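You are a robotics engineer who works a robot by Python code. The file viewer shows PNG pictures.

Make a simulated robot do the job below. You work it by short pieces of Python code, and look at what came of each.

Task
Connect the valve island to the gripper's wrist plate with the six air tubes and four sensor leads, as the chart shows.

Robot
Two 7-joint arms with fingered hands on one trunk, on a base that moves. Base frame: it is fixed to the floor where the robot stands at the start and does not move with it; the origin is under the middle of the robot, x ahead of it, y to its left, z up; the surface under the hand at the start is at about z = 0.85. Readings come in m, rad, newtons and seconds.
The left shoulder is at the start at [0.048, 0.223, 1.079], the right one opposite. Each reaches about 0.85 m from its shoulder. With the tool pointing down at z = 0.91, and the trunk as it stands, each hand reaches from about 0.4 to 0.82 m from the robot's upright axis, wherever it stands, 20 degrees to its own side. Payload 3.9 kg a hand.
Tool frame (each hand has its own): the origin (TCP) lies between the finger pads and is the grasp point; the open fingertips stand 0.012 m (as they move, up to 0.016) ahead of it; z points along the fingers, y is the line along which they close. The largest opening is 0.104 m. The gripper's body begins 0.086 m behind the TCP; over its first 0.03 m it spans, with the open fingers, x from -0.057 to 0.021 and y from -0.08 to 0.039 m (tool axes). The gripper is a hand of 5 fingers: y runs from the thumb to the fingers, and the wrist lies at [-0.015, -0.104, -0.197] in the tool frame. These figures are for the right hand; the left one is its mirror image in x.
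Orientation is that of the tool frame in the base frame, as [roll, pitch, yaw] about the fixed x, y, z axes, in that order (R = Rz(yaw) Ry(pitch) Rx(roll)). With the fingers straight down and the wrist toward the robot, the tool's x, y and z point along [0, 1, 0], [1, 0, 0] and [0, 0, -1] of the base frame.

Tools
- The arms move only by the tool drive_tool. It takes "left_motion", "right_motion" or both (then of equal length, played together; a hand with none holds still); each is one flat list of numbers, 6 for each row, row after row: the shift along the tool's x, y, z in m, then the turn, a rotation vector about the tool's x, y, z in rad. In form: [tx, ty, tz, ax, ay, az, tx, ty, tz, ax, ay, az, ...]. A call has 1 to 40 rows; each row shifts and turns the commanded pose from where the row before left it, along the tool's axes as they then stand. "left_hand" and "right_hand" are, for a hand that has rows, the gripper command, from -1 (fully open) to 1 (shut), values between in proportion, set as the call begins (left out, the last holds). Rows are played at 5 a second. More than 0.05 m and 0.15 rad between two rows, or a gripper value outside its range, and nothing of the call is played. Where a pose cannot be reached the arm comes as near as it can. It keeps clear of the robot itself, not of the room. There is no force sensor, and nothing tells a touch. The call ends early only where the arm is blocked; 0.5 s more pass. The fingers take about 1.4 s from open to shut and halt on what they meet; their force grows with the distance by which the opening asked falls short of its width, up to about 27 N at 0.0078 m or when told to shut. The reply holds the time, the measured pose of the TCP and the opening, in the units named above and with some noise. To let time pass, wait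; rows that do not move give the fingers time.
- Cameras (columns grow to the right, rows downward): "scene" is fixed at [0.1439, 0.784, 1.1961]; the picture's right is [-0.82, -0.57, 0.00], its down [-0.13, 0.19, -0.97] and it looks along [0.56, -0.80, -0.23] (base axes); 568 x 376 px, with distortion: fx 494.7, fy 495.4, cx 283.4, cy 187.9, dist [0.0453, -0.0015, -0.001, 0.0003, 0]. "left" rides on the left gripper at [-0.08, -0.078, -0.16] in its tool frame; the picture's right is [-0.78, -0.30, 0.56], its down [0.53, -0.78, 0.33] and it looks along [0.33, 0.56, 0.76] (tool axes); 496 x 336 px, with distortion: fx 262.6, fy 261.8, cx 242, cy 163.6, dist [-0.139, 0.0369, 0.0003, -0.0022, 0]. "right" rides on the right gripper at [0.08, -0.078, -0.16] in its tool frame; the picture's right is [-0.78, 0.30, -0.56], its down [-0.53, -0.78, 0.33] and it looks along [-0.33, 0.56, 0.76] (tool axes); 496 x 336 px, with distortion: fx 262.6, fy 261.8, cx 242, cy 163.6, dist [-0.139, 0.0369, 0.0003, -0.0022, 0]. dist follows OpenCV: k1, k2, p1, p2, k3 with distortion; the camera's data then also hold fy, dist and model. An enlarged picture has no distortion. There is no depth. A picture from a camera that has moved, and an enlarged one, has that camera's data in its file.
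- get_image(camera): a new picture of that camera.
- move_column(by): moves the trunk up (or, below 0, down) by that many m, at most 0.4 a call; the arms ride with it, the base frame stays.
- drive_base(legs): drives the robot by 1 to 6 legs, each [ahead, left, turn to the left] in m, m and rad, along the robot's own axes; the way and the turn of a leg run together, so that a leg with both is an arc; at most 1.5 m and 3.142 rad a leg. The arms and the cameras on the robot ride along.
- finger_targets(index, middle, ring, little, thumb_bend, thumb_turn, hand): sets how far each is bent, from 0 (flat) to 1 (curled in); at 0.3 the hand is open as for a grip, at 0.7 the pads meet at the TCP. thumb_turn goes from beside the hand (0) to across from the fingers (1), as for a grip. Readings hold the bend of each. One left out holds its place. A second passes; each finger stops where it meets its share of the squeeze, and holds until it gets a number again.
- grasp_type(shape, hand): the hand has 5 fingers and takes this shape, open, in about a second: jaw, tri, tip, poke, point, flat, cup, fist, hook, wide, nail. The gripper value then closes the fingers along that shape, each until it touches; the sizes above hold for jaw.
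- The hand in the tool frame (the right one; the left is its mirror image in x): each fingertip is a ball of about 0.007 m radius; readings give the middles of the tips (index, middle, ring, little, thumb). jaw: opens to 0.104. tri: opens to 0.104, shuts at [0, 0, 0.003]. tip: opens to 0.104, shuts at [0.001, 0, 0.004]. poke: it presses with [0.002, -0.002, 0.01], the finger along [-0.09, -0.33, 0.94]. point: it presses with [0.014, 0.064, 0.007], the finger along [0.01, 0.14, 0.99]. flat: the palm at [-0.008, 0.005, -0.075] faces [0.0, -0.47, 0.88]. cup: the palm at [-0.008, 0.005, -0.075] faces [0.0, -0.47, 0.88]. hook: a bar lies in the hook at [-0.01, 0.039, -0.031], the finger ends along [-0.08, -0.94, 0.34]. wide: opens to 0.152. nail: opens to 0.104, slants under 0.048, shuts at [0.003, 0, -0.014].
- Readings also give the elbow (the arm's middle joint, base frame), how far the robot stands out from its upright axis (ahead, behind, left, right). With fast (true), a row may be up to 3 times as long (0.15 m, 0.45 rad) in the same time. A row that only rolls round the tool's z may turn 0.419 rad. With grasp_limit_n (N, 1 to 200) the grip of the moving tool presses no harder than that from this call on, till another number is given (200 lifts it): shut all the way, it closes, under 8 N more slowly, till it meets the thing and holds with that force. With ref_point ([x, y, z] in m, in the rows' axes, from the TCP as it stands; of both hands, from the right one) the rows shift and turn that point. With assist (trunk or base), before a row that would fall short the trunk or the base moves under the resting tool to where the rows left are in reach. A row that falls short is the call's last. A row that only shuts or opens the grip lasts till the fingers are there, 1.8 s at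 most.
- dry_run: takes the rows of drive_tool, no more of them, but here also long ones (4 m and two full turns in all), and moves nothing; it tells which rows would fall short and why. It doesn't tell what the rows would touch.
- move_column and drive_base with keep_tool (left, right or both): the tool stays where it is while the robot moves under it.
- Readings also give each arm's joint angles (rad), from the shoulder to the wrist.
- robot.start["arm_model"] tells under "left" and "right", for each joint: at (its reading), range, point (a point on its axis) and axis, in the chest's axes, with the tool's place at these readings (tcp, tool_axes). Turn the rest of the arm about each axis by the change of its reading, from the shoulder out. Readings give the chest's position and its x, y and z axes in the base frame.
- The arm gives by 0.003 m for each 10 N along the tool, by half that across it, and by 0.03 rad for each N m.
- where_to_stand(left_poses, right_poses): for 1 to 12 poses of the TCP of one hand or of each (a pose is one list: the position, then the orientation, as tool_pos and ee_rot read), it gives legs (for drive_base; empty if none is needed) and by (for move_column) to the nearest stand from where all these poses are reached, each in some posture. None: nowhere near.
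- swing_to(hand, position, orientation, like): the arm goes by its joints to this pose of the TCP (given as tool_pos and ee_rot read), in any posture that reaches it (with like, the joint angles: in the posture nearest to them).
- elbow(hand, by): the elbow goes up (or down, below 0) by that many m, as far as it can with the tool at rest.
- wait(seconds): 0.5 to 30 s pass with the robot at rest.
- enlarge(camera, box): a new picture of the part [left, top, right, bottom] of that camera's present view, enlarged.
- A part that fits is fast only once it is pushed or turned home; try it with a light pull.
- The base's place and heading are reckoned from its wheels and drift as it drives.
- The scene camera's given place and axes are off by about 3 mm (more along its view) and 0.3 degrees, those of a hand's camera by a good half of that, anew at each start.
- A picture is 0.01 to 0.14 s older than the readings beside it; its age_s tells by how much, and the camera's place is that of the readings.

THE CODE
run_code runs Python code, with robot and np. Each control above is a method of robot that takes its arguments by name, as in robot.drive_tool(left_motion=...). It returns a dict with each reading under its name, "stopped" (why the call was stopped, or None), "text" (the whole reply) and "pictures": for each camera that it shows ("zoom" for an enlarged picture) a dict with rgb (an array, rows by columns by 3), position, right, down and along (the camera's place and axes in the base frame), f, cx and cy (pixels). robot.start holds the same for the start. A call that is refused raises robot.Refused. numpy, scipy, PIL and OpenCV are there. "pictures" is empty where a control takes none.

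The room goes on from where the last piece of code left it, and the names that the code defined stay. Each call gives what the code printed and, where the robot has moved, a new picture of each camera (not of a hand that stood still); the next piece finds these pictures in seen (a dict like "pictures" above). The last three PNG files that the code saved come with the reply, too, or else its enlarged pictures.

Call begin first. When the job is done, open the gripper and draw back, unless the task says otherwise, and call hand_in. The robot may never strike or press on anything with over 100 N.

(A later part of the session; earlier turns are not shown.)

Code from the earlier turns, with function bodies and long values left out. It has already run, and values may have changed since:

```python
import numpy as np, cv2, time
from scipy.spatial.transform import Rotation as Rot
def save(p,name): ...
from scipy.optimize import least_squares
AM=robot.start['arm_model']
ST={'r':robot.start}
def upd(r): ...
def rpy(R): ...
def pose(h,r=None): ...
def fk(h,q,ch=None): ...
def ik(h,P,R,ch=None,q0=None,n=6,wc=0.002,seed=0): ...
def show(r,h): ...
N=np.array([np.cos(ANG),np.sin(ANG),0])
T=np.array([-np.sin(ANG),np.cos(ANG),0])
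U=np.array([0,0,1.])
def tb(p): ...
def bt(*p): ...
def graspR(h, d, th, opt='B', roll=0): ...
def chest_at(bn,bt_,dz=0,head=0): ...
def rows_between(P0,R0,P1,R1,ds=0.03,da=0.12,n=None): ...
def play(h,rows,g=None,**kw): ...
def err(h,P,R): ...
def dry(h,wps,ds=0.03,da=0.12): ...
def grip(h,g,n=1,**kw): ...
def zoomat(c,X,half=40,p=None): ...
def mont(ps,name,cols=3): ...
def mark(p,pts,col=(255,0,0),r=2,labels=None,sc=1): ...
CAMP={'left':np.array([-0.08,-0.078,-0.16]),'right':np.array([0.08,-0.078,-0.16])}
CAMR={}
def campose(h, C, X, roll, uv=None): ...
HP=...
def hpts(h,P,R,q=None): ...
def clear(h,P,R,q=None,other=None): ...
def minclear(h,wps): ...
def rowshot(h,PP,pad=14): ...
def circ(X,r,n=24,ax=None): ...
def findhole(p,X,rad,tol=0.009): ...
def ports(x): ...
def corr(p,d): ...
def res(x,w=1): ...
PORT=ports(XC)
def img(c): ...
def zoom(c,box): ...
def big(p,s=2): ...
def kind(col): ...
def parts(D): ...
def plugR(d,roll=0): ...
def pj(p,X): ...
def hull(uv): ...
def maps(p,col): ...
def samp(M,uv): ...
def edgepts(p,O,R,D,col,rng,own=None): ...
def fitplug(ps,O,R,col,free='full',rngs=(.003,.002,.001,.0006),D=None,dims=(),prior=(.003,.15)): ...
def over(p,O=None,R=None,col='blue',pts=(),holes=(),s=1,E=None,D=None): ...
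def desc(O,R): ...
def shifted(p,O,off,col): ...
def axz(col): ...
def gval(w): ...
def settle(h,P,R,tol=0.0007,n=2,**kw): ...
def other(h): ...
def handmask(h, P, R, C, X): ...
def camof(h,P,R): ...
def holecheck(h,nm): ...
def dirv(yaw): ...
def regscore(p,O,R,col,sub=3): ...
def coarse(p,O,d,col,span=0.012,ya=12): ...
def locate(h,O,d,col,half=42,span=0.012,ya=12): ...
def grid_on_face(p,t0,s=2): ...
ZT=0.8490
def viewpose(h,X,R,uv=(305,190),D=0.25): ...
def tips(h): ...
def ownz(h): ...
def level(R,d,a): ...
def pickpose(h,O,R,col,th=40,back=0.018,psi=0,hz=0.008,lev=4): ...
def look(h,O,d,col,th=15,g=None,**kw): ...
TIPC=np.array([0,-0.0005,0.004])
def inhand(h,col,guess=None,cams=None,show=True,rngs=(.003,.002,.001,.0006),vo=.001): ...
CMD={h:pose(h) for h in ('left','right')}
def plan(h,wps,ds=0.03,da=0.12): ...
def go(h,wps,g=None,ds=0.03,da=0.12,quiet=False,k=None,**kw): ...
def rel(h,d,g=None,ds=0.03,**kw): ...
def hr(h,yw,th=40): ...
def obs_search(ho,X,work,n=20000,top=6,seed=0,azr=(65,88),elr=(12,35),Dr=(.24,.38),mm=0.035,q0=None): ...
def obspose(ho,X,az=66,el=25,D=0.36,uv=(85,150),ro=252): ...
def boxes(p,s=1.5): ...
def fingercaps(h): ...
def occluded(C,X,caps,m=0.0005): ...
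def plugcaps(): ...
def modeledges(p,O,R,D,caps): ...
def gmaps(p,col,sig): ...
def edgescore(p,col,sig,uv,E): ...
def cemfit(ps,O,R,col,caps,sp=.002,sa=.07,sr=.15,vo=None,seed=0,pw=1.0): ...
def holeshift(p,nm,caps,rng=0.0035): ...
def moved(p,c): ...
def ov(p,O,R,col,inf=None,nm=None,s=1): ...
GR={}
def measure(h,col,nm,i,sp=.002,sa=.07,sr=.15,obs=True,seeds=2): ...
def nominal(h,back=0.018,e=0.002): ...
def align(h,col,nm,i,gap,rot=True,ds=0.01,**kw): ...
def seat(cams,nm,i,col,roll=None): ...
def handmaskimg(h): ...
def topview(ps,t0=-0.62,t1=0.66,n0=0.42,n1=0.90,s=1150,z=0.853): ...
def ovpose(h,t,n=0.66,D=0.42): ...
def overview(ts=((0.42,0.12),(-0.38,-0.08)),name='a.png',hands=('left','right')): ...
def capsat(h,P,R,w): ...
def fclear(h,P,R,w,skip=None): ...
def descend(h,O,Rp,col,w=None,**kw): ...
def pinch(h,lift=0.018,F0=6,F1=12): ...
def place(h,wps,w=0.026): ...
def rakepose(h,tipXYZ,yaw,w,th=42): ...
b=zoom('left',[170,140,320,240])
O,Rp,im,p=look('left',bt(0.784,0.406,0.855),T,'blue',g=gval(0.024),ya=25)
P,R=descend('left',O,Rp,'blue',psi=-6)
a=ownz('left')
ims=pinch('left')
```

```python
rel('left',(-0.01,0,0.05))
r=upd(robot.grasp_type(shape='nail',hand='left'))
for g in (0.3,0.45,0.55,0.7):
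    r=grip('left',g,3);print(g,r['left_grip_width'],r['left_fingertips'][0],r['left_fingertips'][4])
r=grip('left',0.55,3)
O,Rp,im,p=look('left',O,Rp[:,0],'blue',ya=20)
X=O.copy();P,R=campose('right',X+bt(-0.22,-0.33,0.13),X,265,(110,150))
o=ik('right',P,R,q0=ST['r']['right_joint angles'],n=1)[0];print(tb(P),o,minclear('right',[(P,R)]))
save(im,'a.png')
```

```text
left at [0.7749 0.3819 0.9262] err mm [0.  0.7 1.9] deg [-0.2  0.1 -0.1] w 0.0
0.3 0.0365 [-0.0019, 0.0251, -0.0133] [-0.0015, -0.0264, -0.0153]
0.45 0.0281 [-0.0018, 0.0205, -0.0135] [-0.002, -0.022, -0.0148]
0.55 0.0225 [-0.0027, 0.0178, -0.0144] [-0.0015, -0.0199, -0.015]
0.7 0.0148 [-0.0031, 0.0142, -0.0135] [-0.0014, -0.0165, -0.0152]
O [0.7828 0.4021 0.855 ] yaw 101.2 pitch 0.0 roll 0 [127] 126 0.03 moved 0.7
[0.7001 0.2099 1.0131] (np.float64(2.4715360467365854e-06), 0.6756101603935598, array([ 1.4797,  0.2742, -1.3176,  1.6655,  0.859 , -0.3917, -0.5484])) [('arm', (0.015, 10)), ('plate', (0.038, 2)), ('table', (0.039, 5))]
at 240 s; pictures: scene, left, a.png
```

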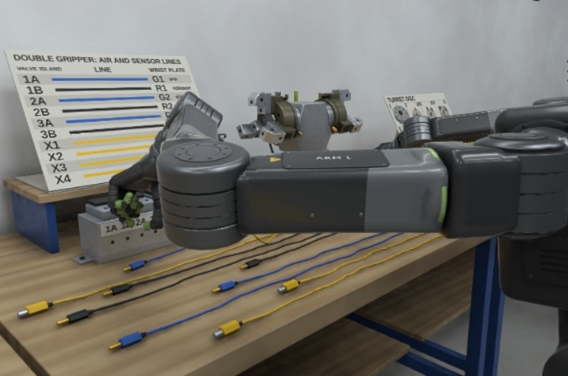

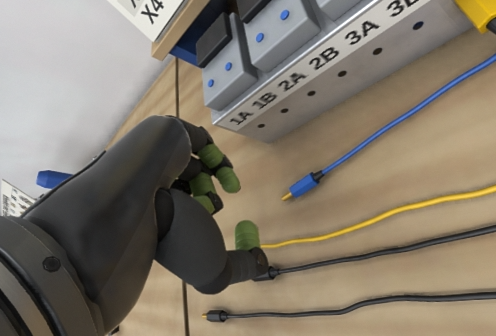

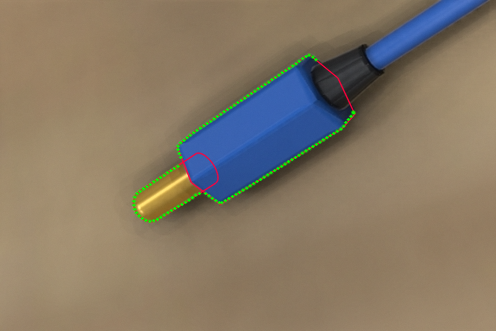

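```python
NAILC={'left':np.array([-0.002,-0.001,-0.0146]),'right':np.array([0.002,-0.001,-0.0146])}
def nailpose(h,O,R,th=40,back=0.018,psi=0,hz=0.007,lev=1):
    d=Rot.from_euler('z',psi,degrees=True).as_matrix()@(R[:,0]*[1,1,0]);d/=np.linalg.norm(d);Rt=level(graspR(h,d,th),d,lev)
    c=O-R[:,0]*back;c[2]=ZT+hz;return c-Rt@NAILC[h],Rt
P,R=nailpose('left',O,Rp,psi=-4)
go('left',[(P+U*0.04-N*0.005,R),(P+U*0.02,R)]);print(*tips('left'))
go('left',[(P,R)],ds=0.004,k=0);print(*tips('left'))
def ownz2(h): return zoom(h,[185,170,290,240] if h=='left' else [194,170,299,240])
ims=[ownz2('left'),zoomat('scene',O+U*0.008,48)]
r=grip('left',1,grasp_limit_n=5);print(r['left_grip_width'],*tips('left'));ims+=[ownz2('left'),zoomat('scene',O+U*0.008,48)]
rel('left',(0,0,0.02),ds=0.007,k=0);print(*tips('left'));ims+=[ownz2('left'),zoomat('scene',O+U*0.008,48)]
mont(ims[::2]+ims[1::2],'a.png')
```

```text
left at [0.7867 0.3961 0.8664] err mm [-0.6 -0.6 -0.3] deg [-0.3  0.  -0.1] w 0.0228
[0.8061 0.3879 0.8754] [0.7688 0.3825 0.8763]
left at [0.7852 0.3934 0.8489] err mm [ 1.   2.1 -2.8] deg [-0.2  0.  -0.1] w 0.0232
[0.8046 0.3851 0.8579] [0.7673 0.3797 0.8588]
0.0145 [0.7987 0.3839 0.8581] [0.772  0.3797 0.8599]
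left at [0.786  0.3966 0.8664] err mm [ 0.1 -1.1 -0.3] deg [-0.2  0.1  0. ] w 0.0082
[0.798  0.3869 0.8752] [0.7731 0.3832 0.876 ]
at 245 s; pictures: scene, left, a.png
```

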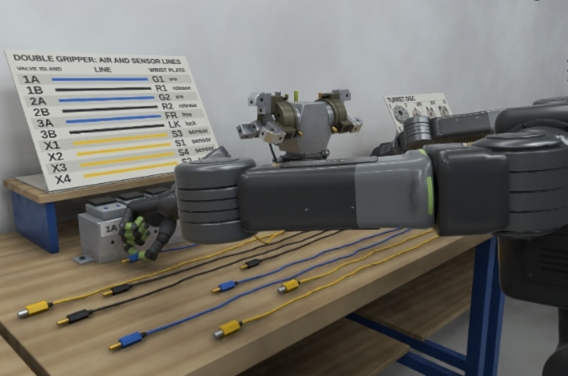

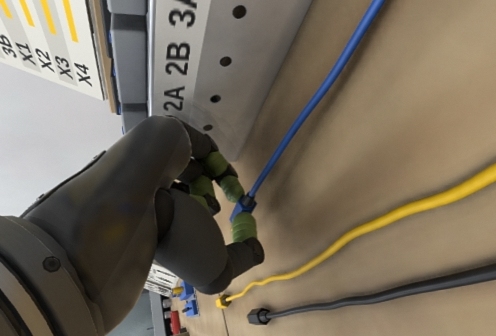

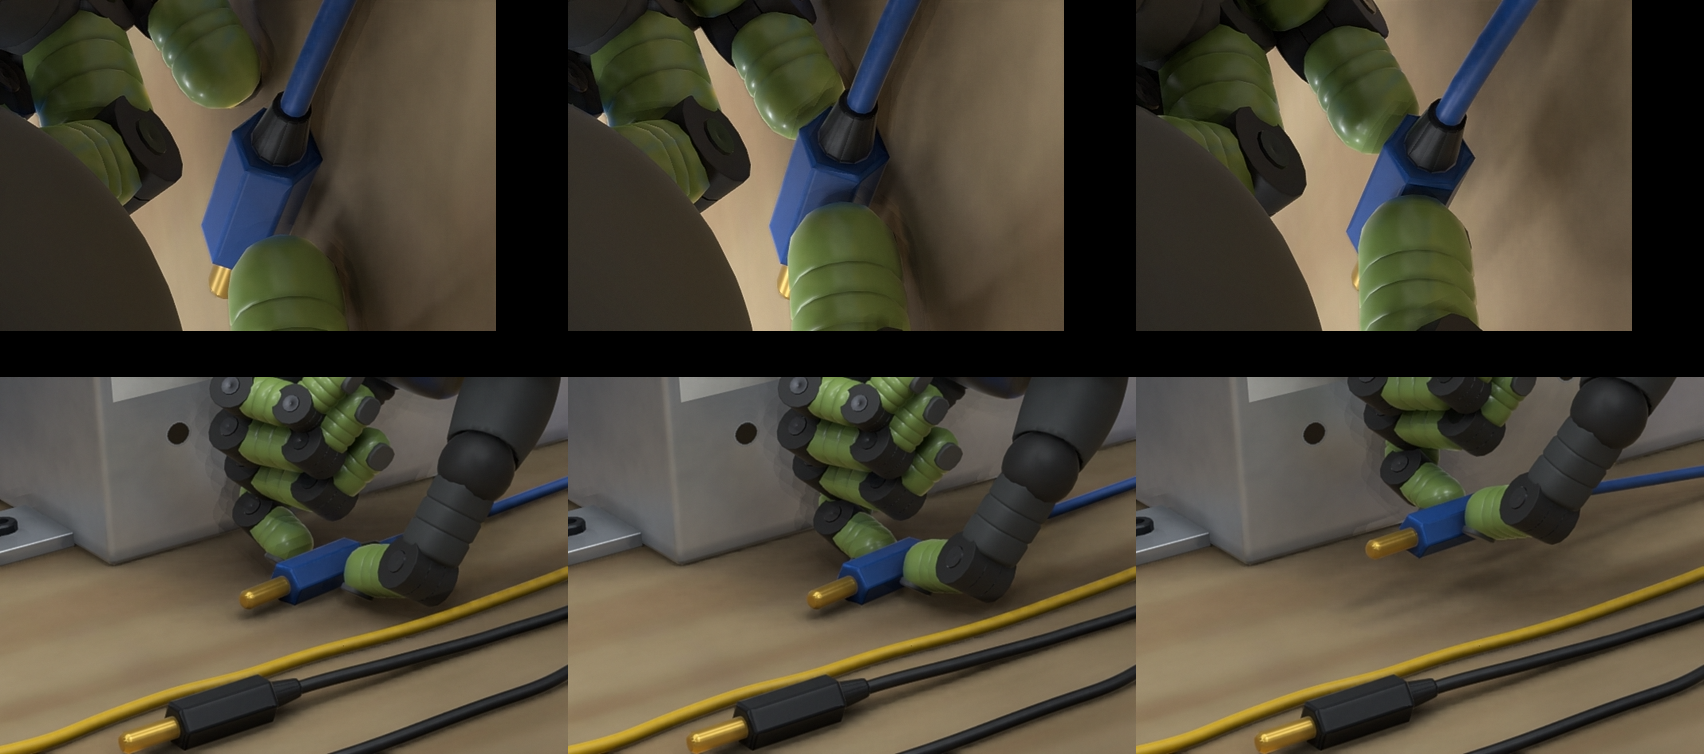

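```python
P,R=nailpose('left',bt(0.772,0.40,0.855),plugR(dirv(88)),hz=0.0095)
go('left',[(P+U*0.015,R),(P,R,0.005)],k=0);grip('left',0.55,3);rel('left',(-0.005,0,0.06))
r=upd(robot.grasp_type(shape='tip',hand='left'));grip('left',gval(0.024),3)
P,R=ovpose('left',0.42);go('left',[(P-U*0.07,R)])
P,R=pose('left');C=P+R@CAMP['left'];p=zoomat('scene',C,60)
M=R@CAMR['left']
q=mark(p,[C+M@np.array(v) for v in [(0,0,0),(.02,0,0),(-.02,0,0),(0,.02,0),(0,-.02,0),(0,0,-.02),(0,0,-.04)]],labels=['0','r','l','d','u','b2','b4'],sc=2);q['im'].save('a.png')
```

```text
left at [0.7734 0.3926 0.8512] err mm [-0.5  0.3 -2.6] deg [-0.1  0.4 -0.3] w 0.0083
left at [0.7682 0.3942 0.9095] err mm [-0.3 -1.3 -0.9] deg [0.  0.2 0.3] w 0.0235
left at [0.5943 0.5135 1.0024] err mm [ 0.8 -0.8  0.7] deg [0.2 0.2 0.1] w 0.0242
at 255 s; pictures: scene, left, a.png
```

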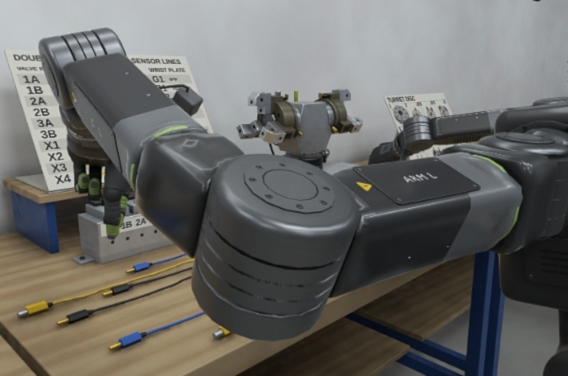

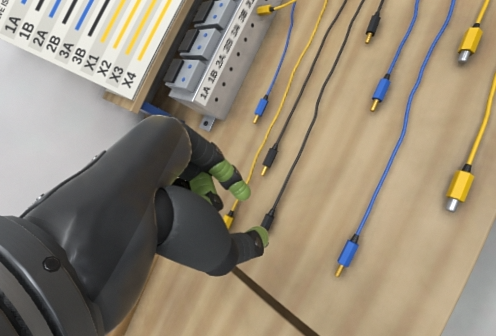

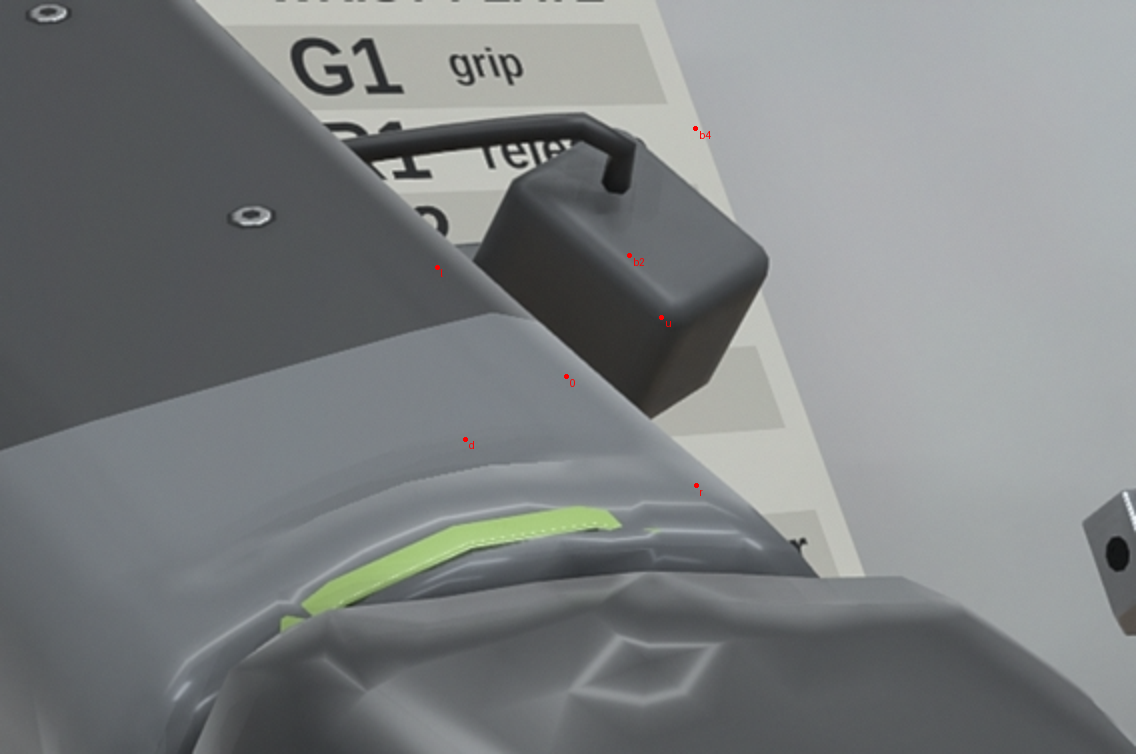

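```python
HP[18]=(.084,-.086,-.171,.018)
O,Rp,im,p=look('left',bt(0.772,0.40,0.855),dirv(88),'blue',ya=15)
P,R=pickpose('left',O,Rp,'blue',th=54,lev=2,hz=0.0065);print(tb(P+R@CAMP['left']))
o=ik('left',P,R,q0=ST['r']['left_joint angles'],n=1)[0];print(o,clear('left',P,R,o[2]))
P,R=descend('left',O,Rp,'blue',th=54,lev=2,hz=0.0065)
ims=[im,ownz('left'),zoomat('scene',O+U*0.008,48)];mont(ims,'a.png')
```

```text
O [0.7715 0.4021 0.855 ] yaw 90.7 pitch 0.0 roll 0 [128] 128 0.07 moved 0.4
[0.6963 0.2052 0.8843]
(np.float64(9.567182165388942e-06), 0.3936344439021022, array([ 1.4497,  0.6677, -1.5091,  1.5161,  0.2824, -1.6135,  0.5771])) {'table': (-0.004, 5), 'valve': (0.031, 4), 'valve2': (0.037, 4), 'chart': (0.129, 4), 'plate': (0.28, 18), 'fix': (0.281, 18), 'fix2': (0.385, 18), 'arm': (0.406, 17)}
clear [('valve', (28.5, 3)), ('valve2', (35.0, 3))]
left at [0.7724 0.381  0.8596] err mm [-0.3 -0.2 -1.7] deg [ 0.2  0.  -0. ] w 0.024
[0.7908 0.3848 0.8576] [0.7528 0.384  0.8591]
at 262 s; pictures: scene, left, a.png
```

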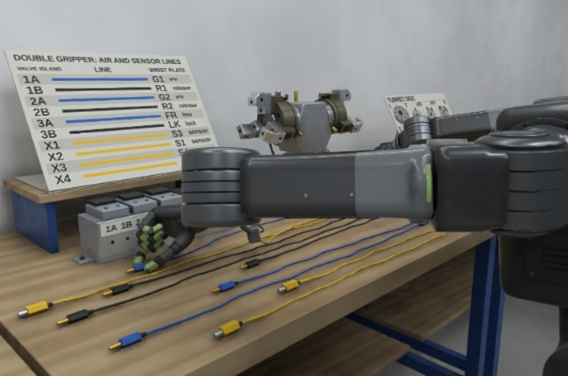

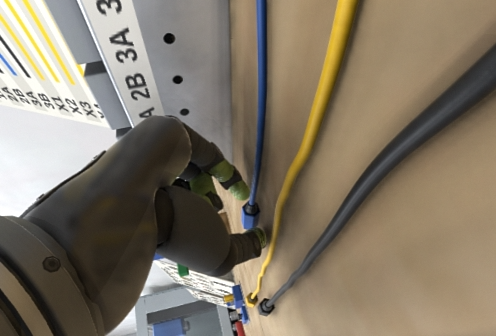

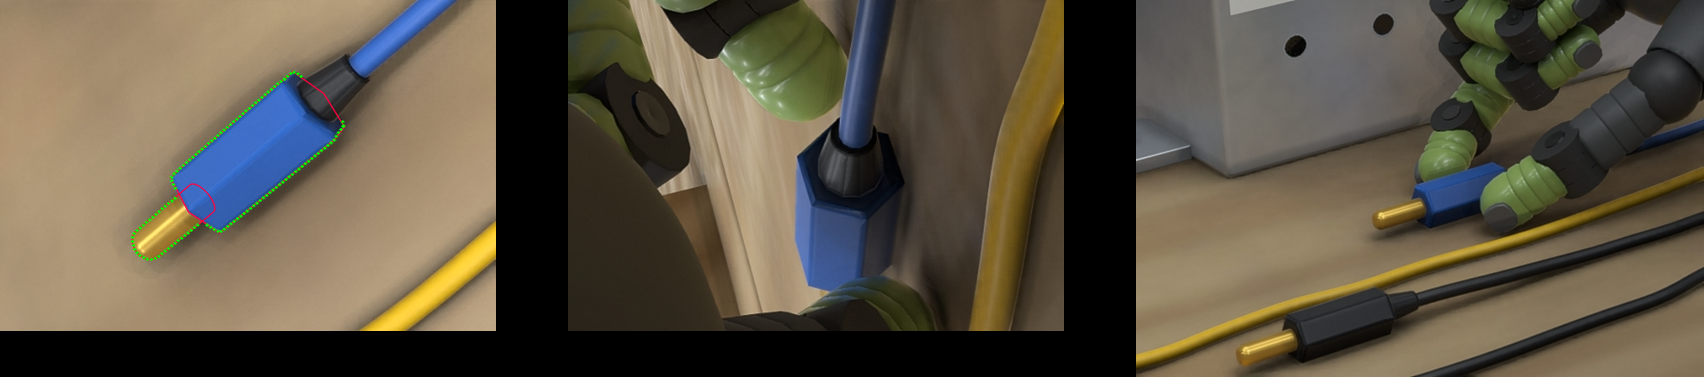

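```python
rel('left',(0,0,-0.001),k=0)
ims=pinch('left',lift=0.02,F0=6,F1=6);b=zoomat('scene',O+U*0.012,48)
upd(robot.wait(seconds=3));print(ST['r']['left_grip_width']);mont(ims+[ownz('left'),b],'a.png',4)
```

```text
left at [0.7722 0.3805 0.8598] err mm [-0.1  0.4 -2.9] deg [ 0.2 -0.1  0.1] w 0.0225
closed 0.0095 [0.7884 0.3826 0.8565] [0.7614 0.3826 0.8584]
lifted 0.0082 [0.7855 0.3855 0.8734] [0.76   0.3836 0.8735]
0.0065
at 268 s; pictures: scene, left
```

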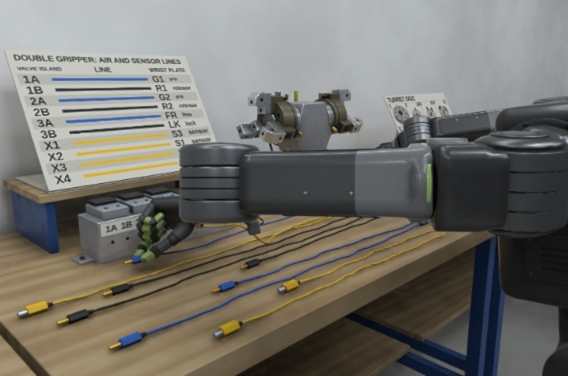

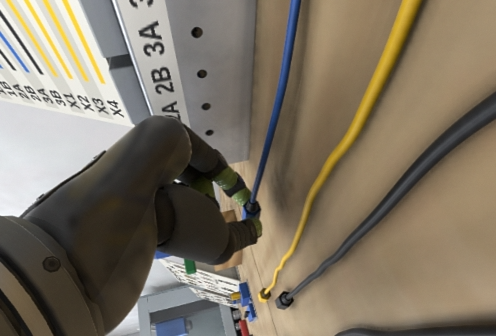

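```python
a=ownz('left');r=grip('left',1,3,grasp_limit_n=12);upd(robot.wait(seconds=3));print(ST['r']['left_grip_width'],*tips('left'))
mont(ims+[a,ownz('left'),b,zoomat('scene',O+U*0.012,48)],'b.png',3)
```

```text
0.0069 [0.7842 0.3852 0.8736] [0.7606 0.3849 0.8744]
at 271 s; pictures: scene, b.png
```

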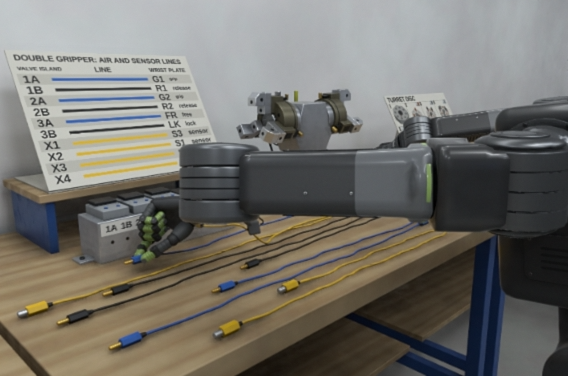

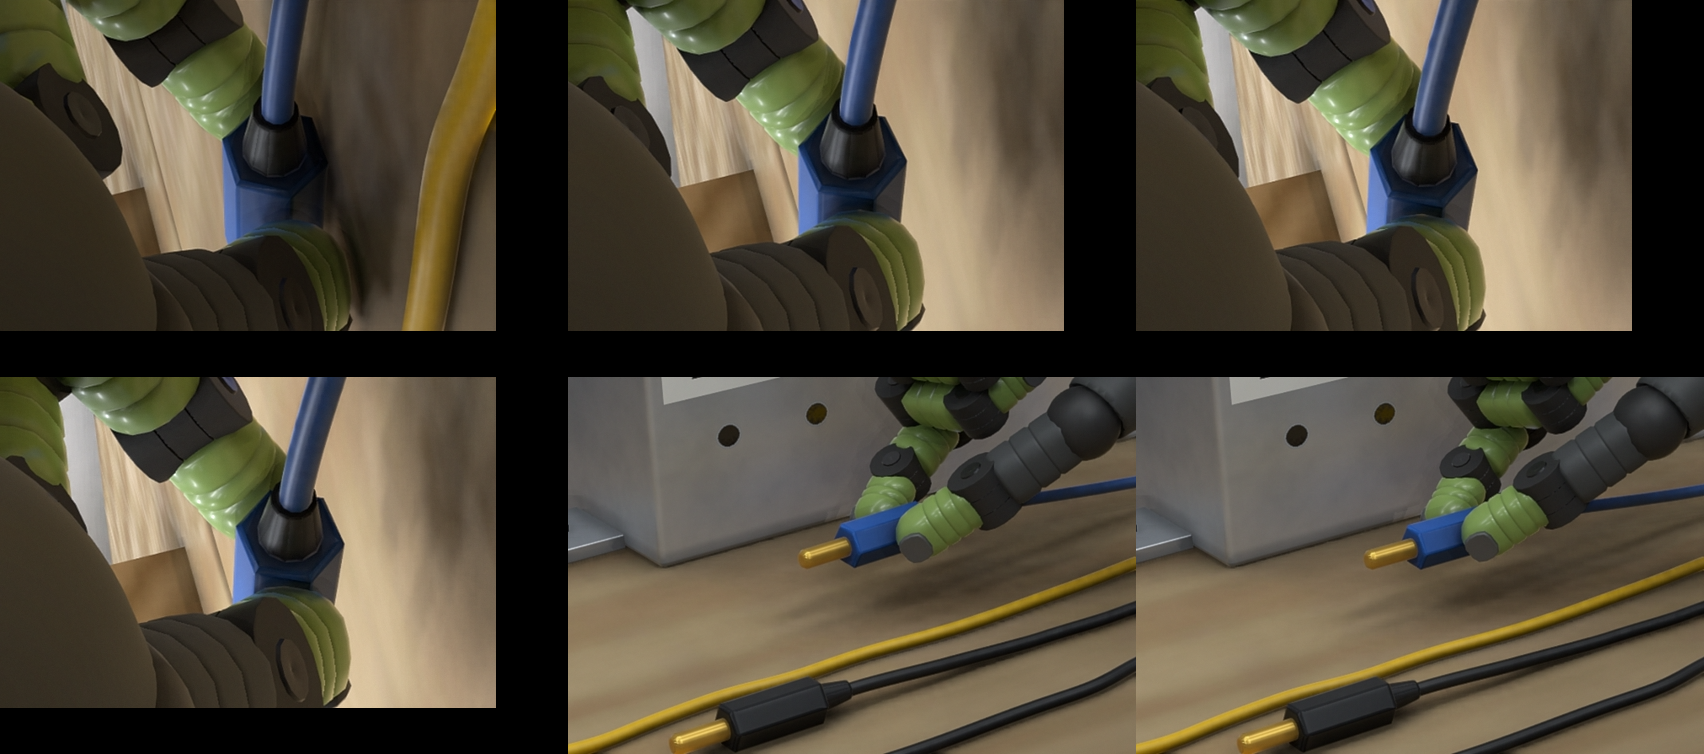

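```python
TH=54
def hr(h,yw,th=None): return level(graspR(h,dirv(yw),th or TH),dirv(yw),2)
def nominal(h,back=0.018,e=0.002):
    Rt=hr(h,0);Rq=plugR(N,np.pi/6);return (TIPC+Rt.T@(N*back-U*e),Rt.T@Rq)
def safe_go(h,wp,m=0.012,**kw):
    mc=[c for c in minclear(h,wp) if not(c[0]=='table')]
    if mc[0][1][0]<m: print('CLEARANCE',mc);raise RuntimeError('clearance')
    rows,P,R=plan(h,wp,0.05,0.15);r=robot.dry_run(**{h+'_motion':[float(x) for x in np.ravel(rows[:40])]})
    if 'every row' not in r['text']: print(r['text'][:400]);raise RuntimeError('reach')
    return go(h,wp,**kw)
def standoff(h,nm,i): 
    c=tb(PORT[nm][i]);return (bt(0.790,c[1],0.8915),hr(h,0))
def watch(ho,nm,i,**kw):
    P,R=obspose(ho,PORT[nm][i],**kw);p0=tb(CMD[ho][0]);p1=tb(P);wp=[]
    if np.linalg.norm(p0-p1)>0.1:
        if p0[2]<0.97: wp.append((bt(min(p0[0],0.76),p0[1],0.99),CMD[ho][1]))
        wp.append((bt(0.74,p1[1]+(p0[1]-p1[1])*0.15,p1[2]),R))
    safe_go(ho,wp+[(P,R)],ds=0.04,da=0.14,quiet=True)
wp=[(bt(0.75,0.37,0.91),hr('left',80)),(bt(0.70,0.32,0.92),hr('left',45)),(bt(0.73,0.285,0.91),hr('left',10)),standoff('left','V',4)]
safe_go('left',wp,ds=0.02,da=0.1)
watch('right','V',4)
GR['left']=nominal('left')
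O,Rq,ims=measure('left','blue','V',4,sp=.003,sa=.1,seeds=2);mont(ims,'a.png')
```

```text
left at [0.7897 0.2834 0.8928] err mm [ 0.3 -1.1 -1.3] deg [-0.1  0.  -0.1] w 0.0003
own holes [ 0.5 -0.8] [2, 3] | obs holes [2.8 0.2] [0, 1, 2, 3, 4, 5]
O [0.8096 0.2839 0.8866] yaw 0.0 pitch 0.4 roll -30 tip-hole mm [-21.4   1.6   0. ] good [0, 0] [37, 109] [ 0. -0.  0.  0.] score [0, 0] spread 0.2
tips in plug [-18.6  -4.8   2.1] [-16.8   4.2   4.7] w 0.0003
at 281 s; pictures: scene, right, left, a.png
```

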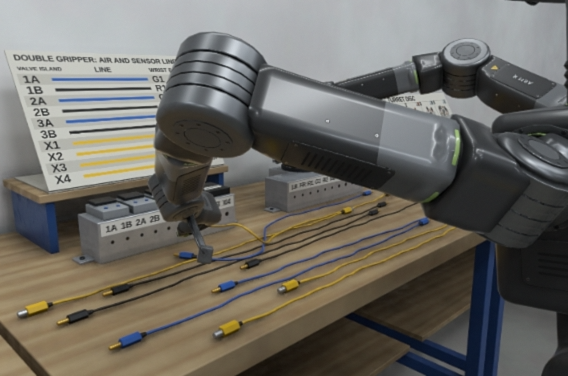

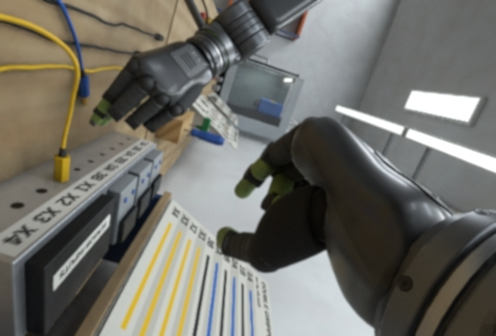

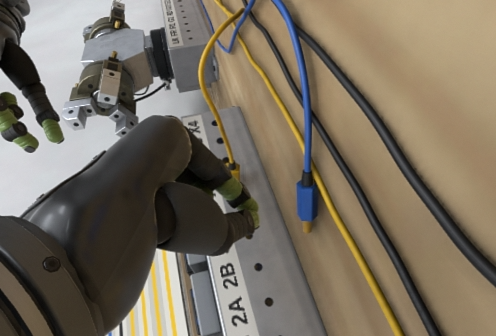

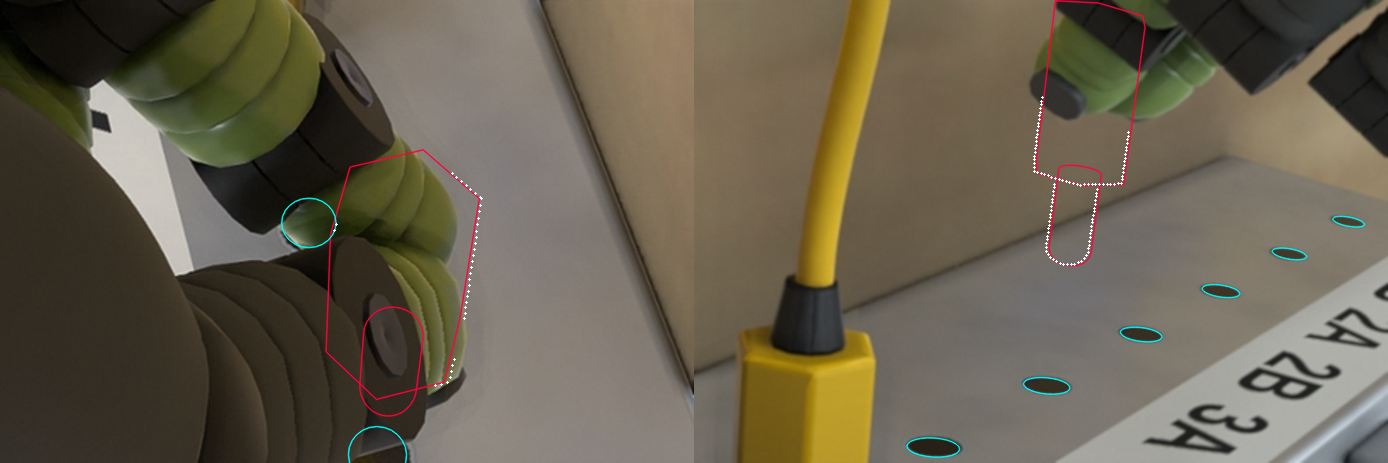

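```python
print(ST['r']['left_joint angles'],ST['r']['left_elbow'])
go('right',[(bt(0.72,0.0,1.08),CMD['right'][1]),ovpose('right',-0.2)],quiet=True,ds=0.04)
rel('left',(-0.03,0,0.10),g=gval(0.024),quiet=True)
OV=overview(name='b.png');print(ST['r']['left_joint angles'],ST['r']['left_elbow'])
```

```text
[2.236, 0.848, -2.569, 1.609, 0.686, 0.265, -0.009] [0.4763, 0.4152, 1.1744]
right at [ 0.6038 -0.2878  1.0706] err mm [-5.7 -6.6 -0.2] deg [-0.1  2.1 -2.5] w 0.0255
RESYNC time: 289.7
left_tool_pos: [0.6804, 0.1184, 1.0467]
left_ee_rot: [3.033, -0.36, 0.503]
left_grip_width: 0.0232
left_shape: tip
left_bend: [0.6, 0.93, 0.95, 0.96, 0.61, 1.0]
left_fingertips: [[0.0003, 0.019, 0.0043], [0.0091, -0.0034, -0.0484], [0.0252, -0.0063, -0.0549], [0.0361, -0.0076, -0.0617], 
left at [0.6487 0.237  1.0467] err mm [-53.6 -24.4  26.4] deg [-7.3 15.2 17.2] w 0.0232
RESYNC time: 293.7
left_tool_pos: [0.6769, 0.3969, 1.0733]
left_ee_rot: [3.138, -0.086, 0.783]
left_grip_width: 0.0232
left_shape: tip
left_bend: [0.6, 0.93, 0.95, 0.96, 0.61, 1.0]
left_fingertips: [[0.0003, 0.019, 0.0043], [0.0091, -0.0034, -0.0484], [0.0252, -0.0063, -0.0549], [0.0361, -0.0076, -0.0617],
right at [ 0.6041 -0.2836  1.0705] err mm [ -6.  109.2  -0.1] deg [-0.1  2.2 -3.1] w 0.0255
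[2.635, 1.41, -2.004, 1.51, -1.215, 1.452, 2.646] [0.3386, 0.5262, 1.1224]
at 296 s; pictures: scene, right, left, b.png
```

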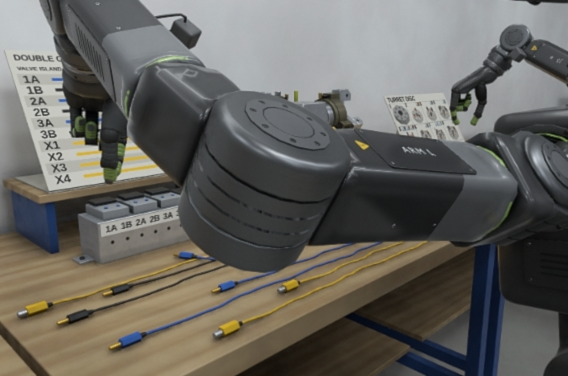

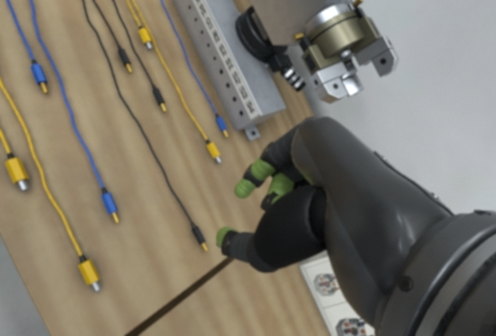

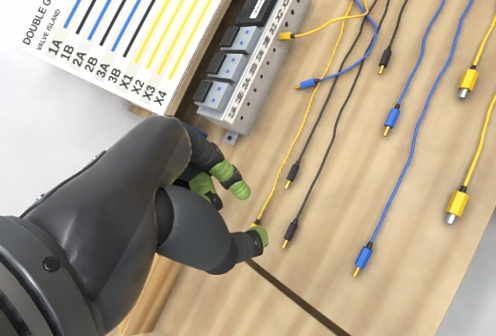

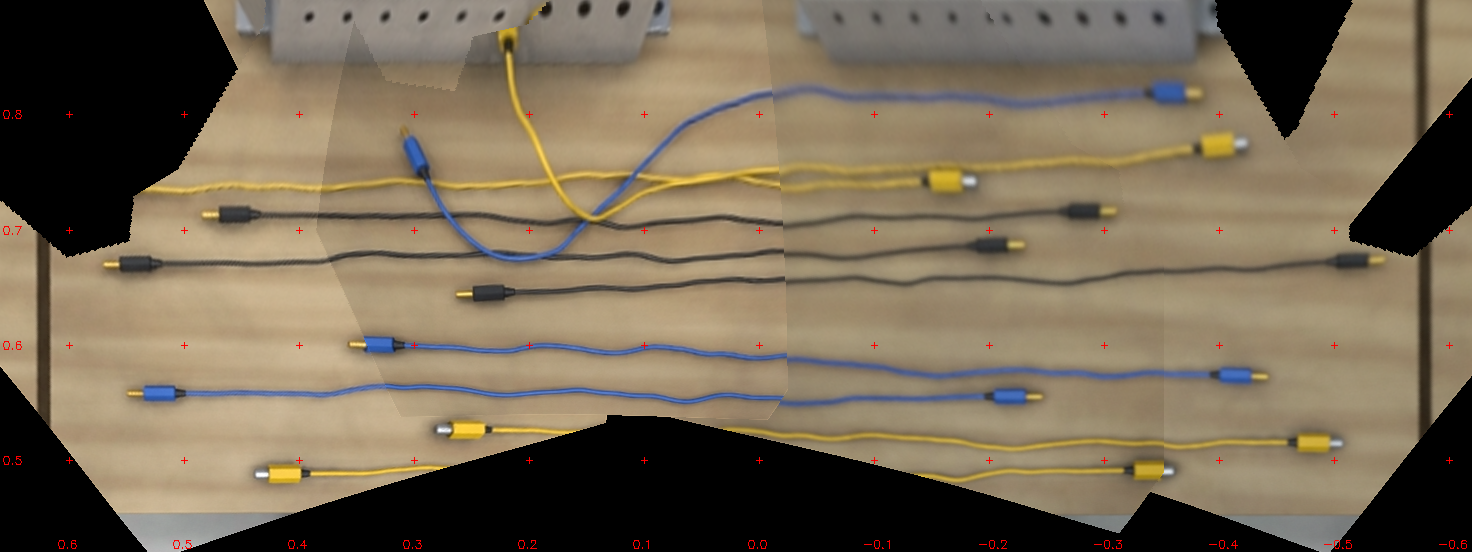

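```python
print(ST['r']['right_joint angles'],ST['r']['right_elbow'],ST['r']['chest position'],ST['r']['trunk travel left (down, up)'])
def ikq3(h,P,R,q3,ch=None,q0=None):
    rg=np.array(AM[h]['range']);q0=np.array(q0 if q0 is not None else [1.5,0.8,q3,1.5,1.4,-1,-1.]);q0[2]=q3
    def f(q):
        p,Rq,_=fk(h,q,ch);return np.r_[p-P,0.3*cv2.Rodrigues(R.T@Rq)[0].ravel(),0.1*(q[2]-q3)]
    o=least_squares(f,np.clip(q0,rg[:,0]+1e-3,rg[:,1]-1e-3),bounds=(rg[:,0],rg[:,1]),max_nfev=60);return np.linalg.norm(o.fun),o.x
for nm,P,R in (('ins54',)+standoff('left','V',4),('mid',bt(0.70,0.32,0.92),hr('left',45)),('pick',bt(0.77,0.38,0.86),hr('left',90)),('ins44',standoff('left','V',4)[0],hr('left',0,44))):
    q=None
    for q3 in (-0.6,-1.0,-1.4,-1.8,-2.2):
        e,q=ikq3('left',P,R,q3,q0=q);print(nm,round(e,3),q.round(2),fk('left',q)[2][3][2].round(3))
```

```text
[2.571, 1.412, -1.939, 1.424, -1.223, 1.485, 2.566] [0.1523, -0.5487, 1.1245] [0.1569, 0.0034, 1.08] [-0.197, 0.195]
ins54 0.0 [ 0.94  0.84 -0.6   1.58  1.49 -0.85 -1.58] 0.931
ins54 0.0 [ 1.18  0.98 -1.    1.58  1.69 -0.64 -1.58] 0.986
ins54 0.0 [ 1.45  1.04 -1.4   1.58  1.91 -0.47 -1.65] 1.032
ins54 0.0 [ 1.74  1.03 -1.8   1.58  2.22 -0.33 -1.84] 1.076
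ins54 0.0 [ 2.01  0.97 -2.2   1.58  2.86 -0.24 -2.34] 1.123
mid 0.0 [ 0.83  0.9  -0.6   2.18  0.37 -1.3  -0.25] 0.921
mid 0.0 [ 1.13  1.06 -1.    2.18  0.41 -1.2   0.  ] 0.989
mid 0.0 [ 1.46  1.12 -1.4   2.18  0.42 -1.13  0.18] 1.04
mid 0.0 [ 1.81  1.12 -1.8   2.18  0.41 -1.07  0.34] 1.087
mid 0.0 [ 2.14  1.05 -2.2   2.18  0.39 -1.    0.54] 1.139
pick 0.0 [ 0.93  0.41 -0.6   1.55 -0.31 -1.62 -0.01] 0.872
pick 0.0 [ 1.14  0.59 -1.    1.55 -0.02 -1.66  0.27] 0.934
pick 0.0 [ 1.4   0.67 -1.4   1.55  0.23 -1.64  0.51] 0.998
pick 0.0 [ 1.67  0.67 -1.8   1.55  0.45 -1.56  0.72] 1.06
pick 0.0 [ 1.92  0.57 -2.2   1.55  0.67 -1.43  0.93] 1.124
ins44 0.0 [ 1.04  0.78 -0.6   1.48  1.49 -1.06 -1.5 ] 0.94
ins44 0.0 [ 1.26  0.92 -1.    1.48  1.72 -0.85 -1.51] 0.993
ins44 0.0 [ 1.52  0.98 -1.4   1.48  1.94 -0.68 -1.57] 1.041
ins44 0.0 [ 1.79  0.97 -1.8   1.48  2.23 -0.54 -1.71] 1.086
ins44 0.0 [ 2.04  0.91 -2.2   1.48  2.67 -0.42 -2.01] 1.134
at 296 s; pictures: none, as the robot has not moved
```

```python
def resync(h):
    r=upd(robot.wait(seconds=0.5));CMD[h]=pose(h)
def swing(h,P,R,q3=-1.2,q0=None):
    e,q=ikq3(h,P,R,q3,q0=q0 or [1.6,1.0,q3,1.7,1.5,-1.3,-0.3]);assert e<0.002 and q[5]<0,(e,q)
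    r=upd(robot.swing_to(hand=h,position=P.tolist(),orientation=rpy(R).tolist(),like=q.tolist()));CMD[h]=(P,R);print(h,r[h+'_joint angles'],err(h,P,R))
for h,t in (('left',0.40),('right',-0.34)):
    resync(h);P=bt(0.58,t,1.12);R=CMD[h][1];go(h,[(P,R)]);swing(h,P,ovpose(h,t)[1])
```

```text
left at [0.5793 0.4009 1.1184] err mm [ 0.7 -0.9  1.6] deg [-0.1 -0.1 -0.1] w 0.0232
left [2.077, 1.293, -1.18, 1.737, 1.808, -1.628, -0.093] (array([ 0.0007, -0.0003,  0.0006]), array([0.1444, 0.0794, 0.1794]))
right at [ 0.578  -0.3398  1.12  ] err mm [ 2.  -0.2  0. ] deg [ 0.1  0.1 -0. ] w 0.0255
right [1.822, 1.29, -0.951, 1.763, 1.749, -1.641, -0.087] (array([-0.001 , -0.0008, -0.0002]), array([-0.1585, -0.    , -0.0286]))
at 313 s; pictures: scene, right, left
```

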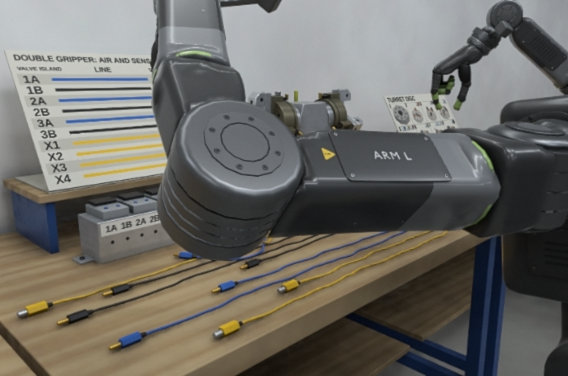

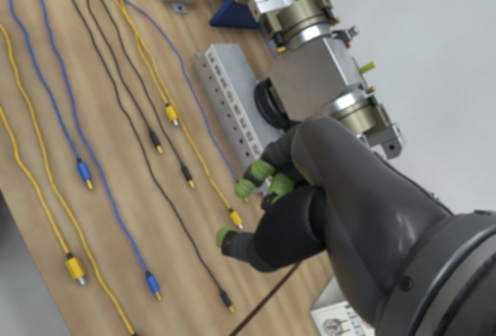

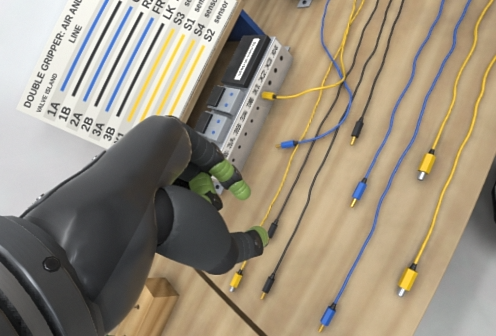

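```python
lib18=r'''
def guard(h,zt=1.0,force=False):
    r=ST['r'];q=r[h+'_joint angles'];z=r[h+'_elbow'][2]
    if (q[5]>-0.8 or force) and z>zt+0.025:
        r=upd(robot.elbow(hand=h,by=float(max(zt-z,-0.12))));q=r[h+'_joint angles']
        print(' elbow',h,z,'->',r[h+'_elbow'][2],'q6',q[5])
    if q[5]>0: print('WRIST FLIPPED',h,q)
def ggo(h,wps,m=0.012,seg=0.08,sega=0.3,cb=None,hold=False,g=None,zt=1.0,**kw):
    mc=[c for c in minclear(h,wps) if c[0]!='table']
    if mc[0][1][0]<m: print('CLEARANCE',mc);raise RuntimeError('clearance')
    P,R=CMD[h];pts=[]
    for w in wps:
        P1,R1=w[0],(R if w[1] is None else w[1]);rv=Rot.from_matrix(R.T@R1).as_rotvec();n=max(1,int(np.ceil(max(np.linalg.norm(P1-P)/seg,np.linalg.norm(rv)/sega))))
        pts+=[(P+(P1-P)*k/n,R@Rot.from_rotvec(rv*k/n).as_matrix()) for k in range(1,n+1)];P,R=P1,R1
    for j,w in enumerate(pts):
        r=go(h,[w],quiet=True,g=g,k=0.15,**kw)
        if r['stopped'] or np.linalg.norm(err(h,*w)[0])>0.008: print(r[h+'_joint angles']);raise RuntimeError('fell short')
        if hold and r[h+'_grip_width']<0.002: raise RuntimeError('lost plug at %s'%tb(w[0]))
        guard(h,zt)
        if cb: cb(j)
    return r
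def watch(ho,nm,i,**kw):
    P,R=obspose(ho,PORT[nm][i],**kw);p0=tb(CMD[ho][0]);p1=tb(P);wp=[]
    if np.linalg.norm(p0-p1)>0.1:
        if p0[2]<0.97: wp.append((bt(min(p0[0],0.76),p0[1],0.99),CMD[ho][1]))
        wp.append((bt(0.76,p1[1]+(p0[1]-p1[1])*0.15,p1[2]),R))
    ggo(ho,wp+[(P,R)],ds=0.04,da=0.14,zt=1.02)
def look(h,O,d,col,th=15,g=None,**kw):
    O=np.array(O,float);O[2]=axz(col);w=viewpose(h,O-0.01*d,graspR(h,d,th));wp=[w];p0=tb(CMD[h][0]);p1=tb(w[0])
    if np.linalg.norm((p0-p1)[:2])>0.1: wp=[(bt(min(p0[0],0.76),p0[1],max(p0[2],0.98)),None),(bt(min(p1[0],0.76),p1[1],max(0.98,p1[2])),w[1]),w]
    ggo(h,wp,m=0.005,g=g,ds=0.04,da=0.14);return locate(h,O,d,col,**kw)
def descend(h,O,Rp,col,w=None,th=54,hz=0.0055,lev=2,**kw):
    P,R=pickpose(h,O,Rp,col,th=th,hz=hz,lev=lev,**kw);w=w or (0.026 if col=='yellow' else 0.024)
    fc=fclear(h,P,R,w);print('clear',fc,'cam',tb(P+R@CAMP[h]))
    if fc[0][1][0]<1: raise RuntimeError('tight')
    ggo(h,[(P+[0,0,0.05]-0.01*N,R),(P+[0,0,0.025],R)],g=gval(w),m=0.002);guard(h,force=True)
    go(h,[(P+[0,0,0.008],R,0.012),(P,R,0.004)],k=0);print(*tips(h),ST['r'][h+'_joint angles']);return P,R
'''
open('lib18.py','w').write(lib18);exec(lib18)
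O,Rp,im,p=look('left',bt(0.772,0.304,0.855),dirv(25),'blue',g=gval(0.024),ya=15);save(im,'a.png')
```

```text
O [0.7718 0.3049 0.855 ] yaw 26.1 pitch 0.0 roll 0 [106] 100 0.03 moved 0.3
at 319 s; pictures: scene, left, a.png
```

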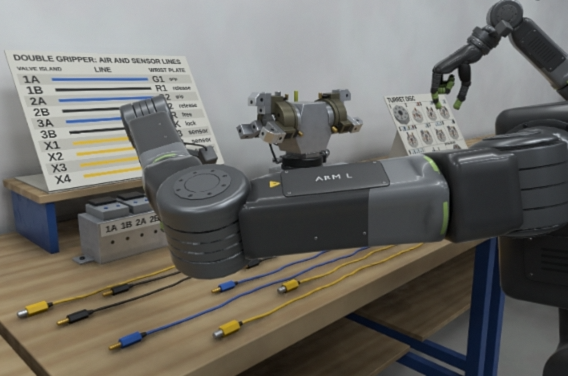

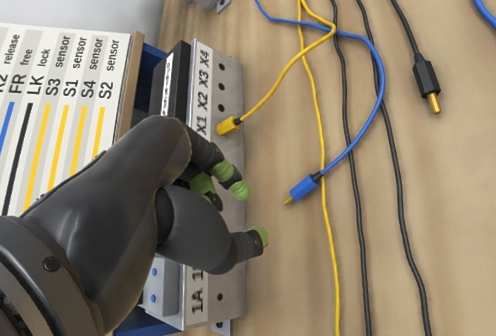

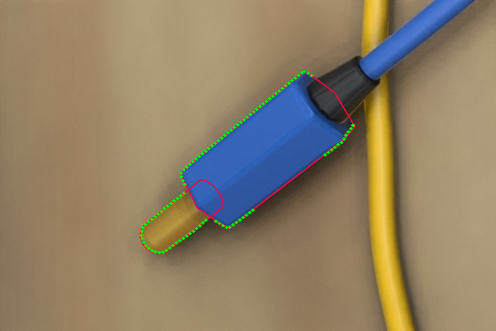

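```python
P,R=descend('left',O,Rp,'blue',back=0.0165)
ims=pinch('left',lift=0.02,F0=6,F1=10)
ggo('left',[standoff('left','V',4)],hold=True,seg=0.02,sega=0.12,cb=lambda j:ims.append(ownz('left')),ds=0.01,da=0.06)
print(ST['r']['left_grip_width'],ST['r']['left_joint angles']);mont(ims,'a.png')
```

```text
clear [('V6b', (52.9, 12)), ('V6', (64.5, 1))] cam [0.5631 0.2888 0.8833]
left at [0.7542 0.296  0.8599] err mm [ 0.  -0.2 -3. ] deg [ 0.1 -0.   0.1] w 0.0237
[0.7659 0.2805 0.8583] [0.7493 0.3149 0.8593] [1.1, 1.049, -1.129, 1.908, 0.531, -0.665, -0.274]
closed 0.002 [0.7619 0.2878 0.8576] [0.7529 0.3075 0.8598]
lifted 0.0027 [0.7605 0.2903 0.8717] [0.7509 0.3108 0.8735]
 elbow left 1.0282 -> 0.9975 q6 -0.529
0.0026 [1.199, 0.998, -1.058, 1.58, 1.73, -0.604, -1.602]
at 332 s; pictures: scene, left, a.png
```

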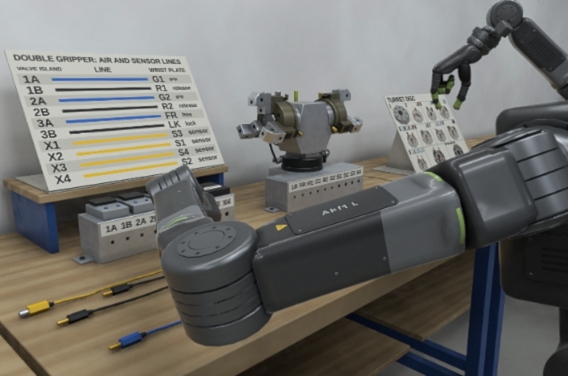

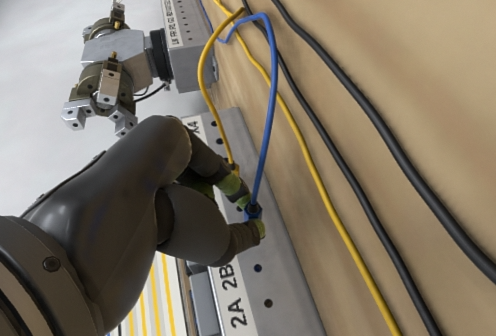

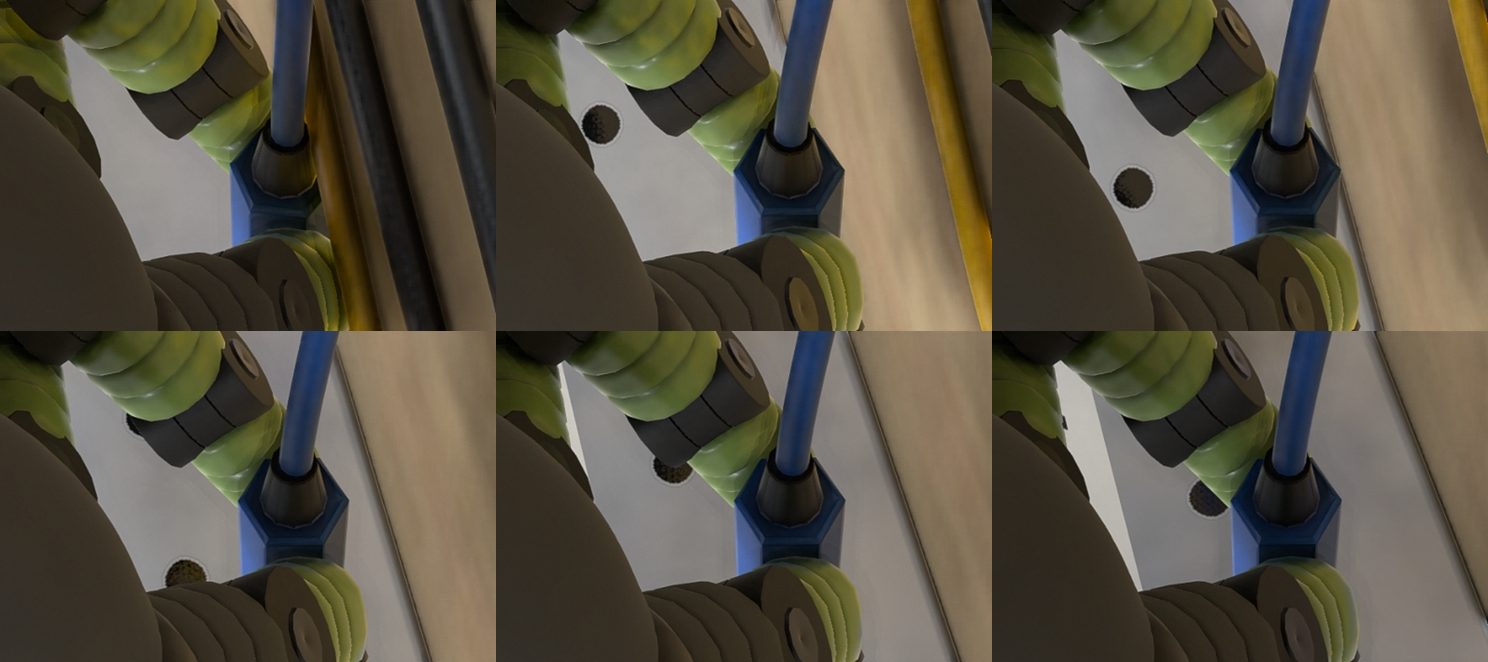

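```python
watch('right','V',4);print(ST['r']['right_joint angles'])
GR['left']=nominal('left',0.0165)
O,Rq,ims=measure('left','blue','V',4,sp=.003,sa=.1,seeds=2);mont(ims,'a.png')
```

```text
[1.477, 0.169, -0.925, 1.147, 1.871, -0.873, -1.976]
own holes [ 0.7 -1. ] [2, 3] | obs holes [-0.2  0.2] [0, 1, 2, 3, 4, 5]
O [0.811  0.2864 0.886 ] yaw 1.1 pitch -1.2 roll 30 tip-hole mm [-19.9   4.3  -1.1] good [35, 111] [58, 113] [-0.   0.  -0.2 -0.1] score [97, 97] spread 0.0
tips in plug [-17.3  -9.7   1.3] [-16.1  12.4   4. ] w 0.0002
at 342 s; pictures: scene, right, a.png
```

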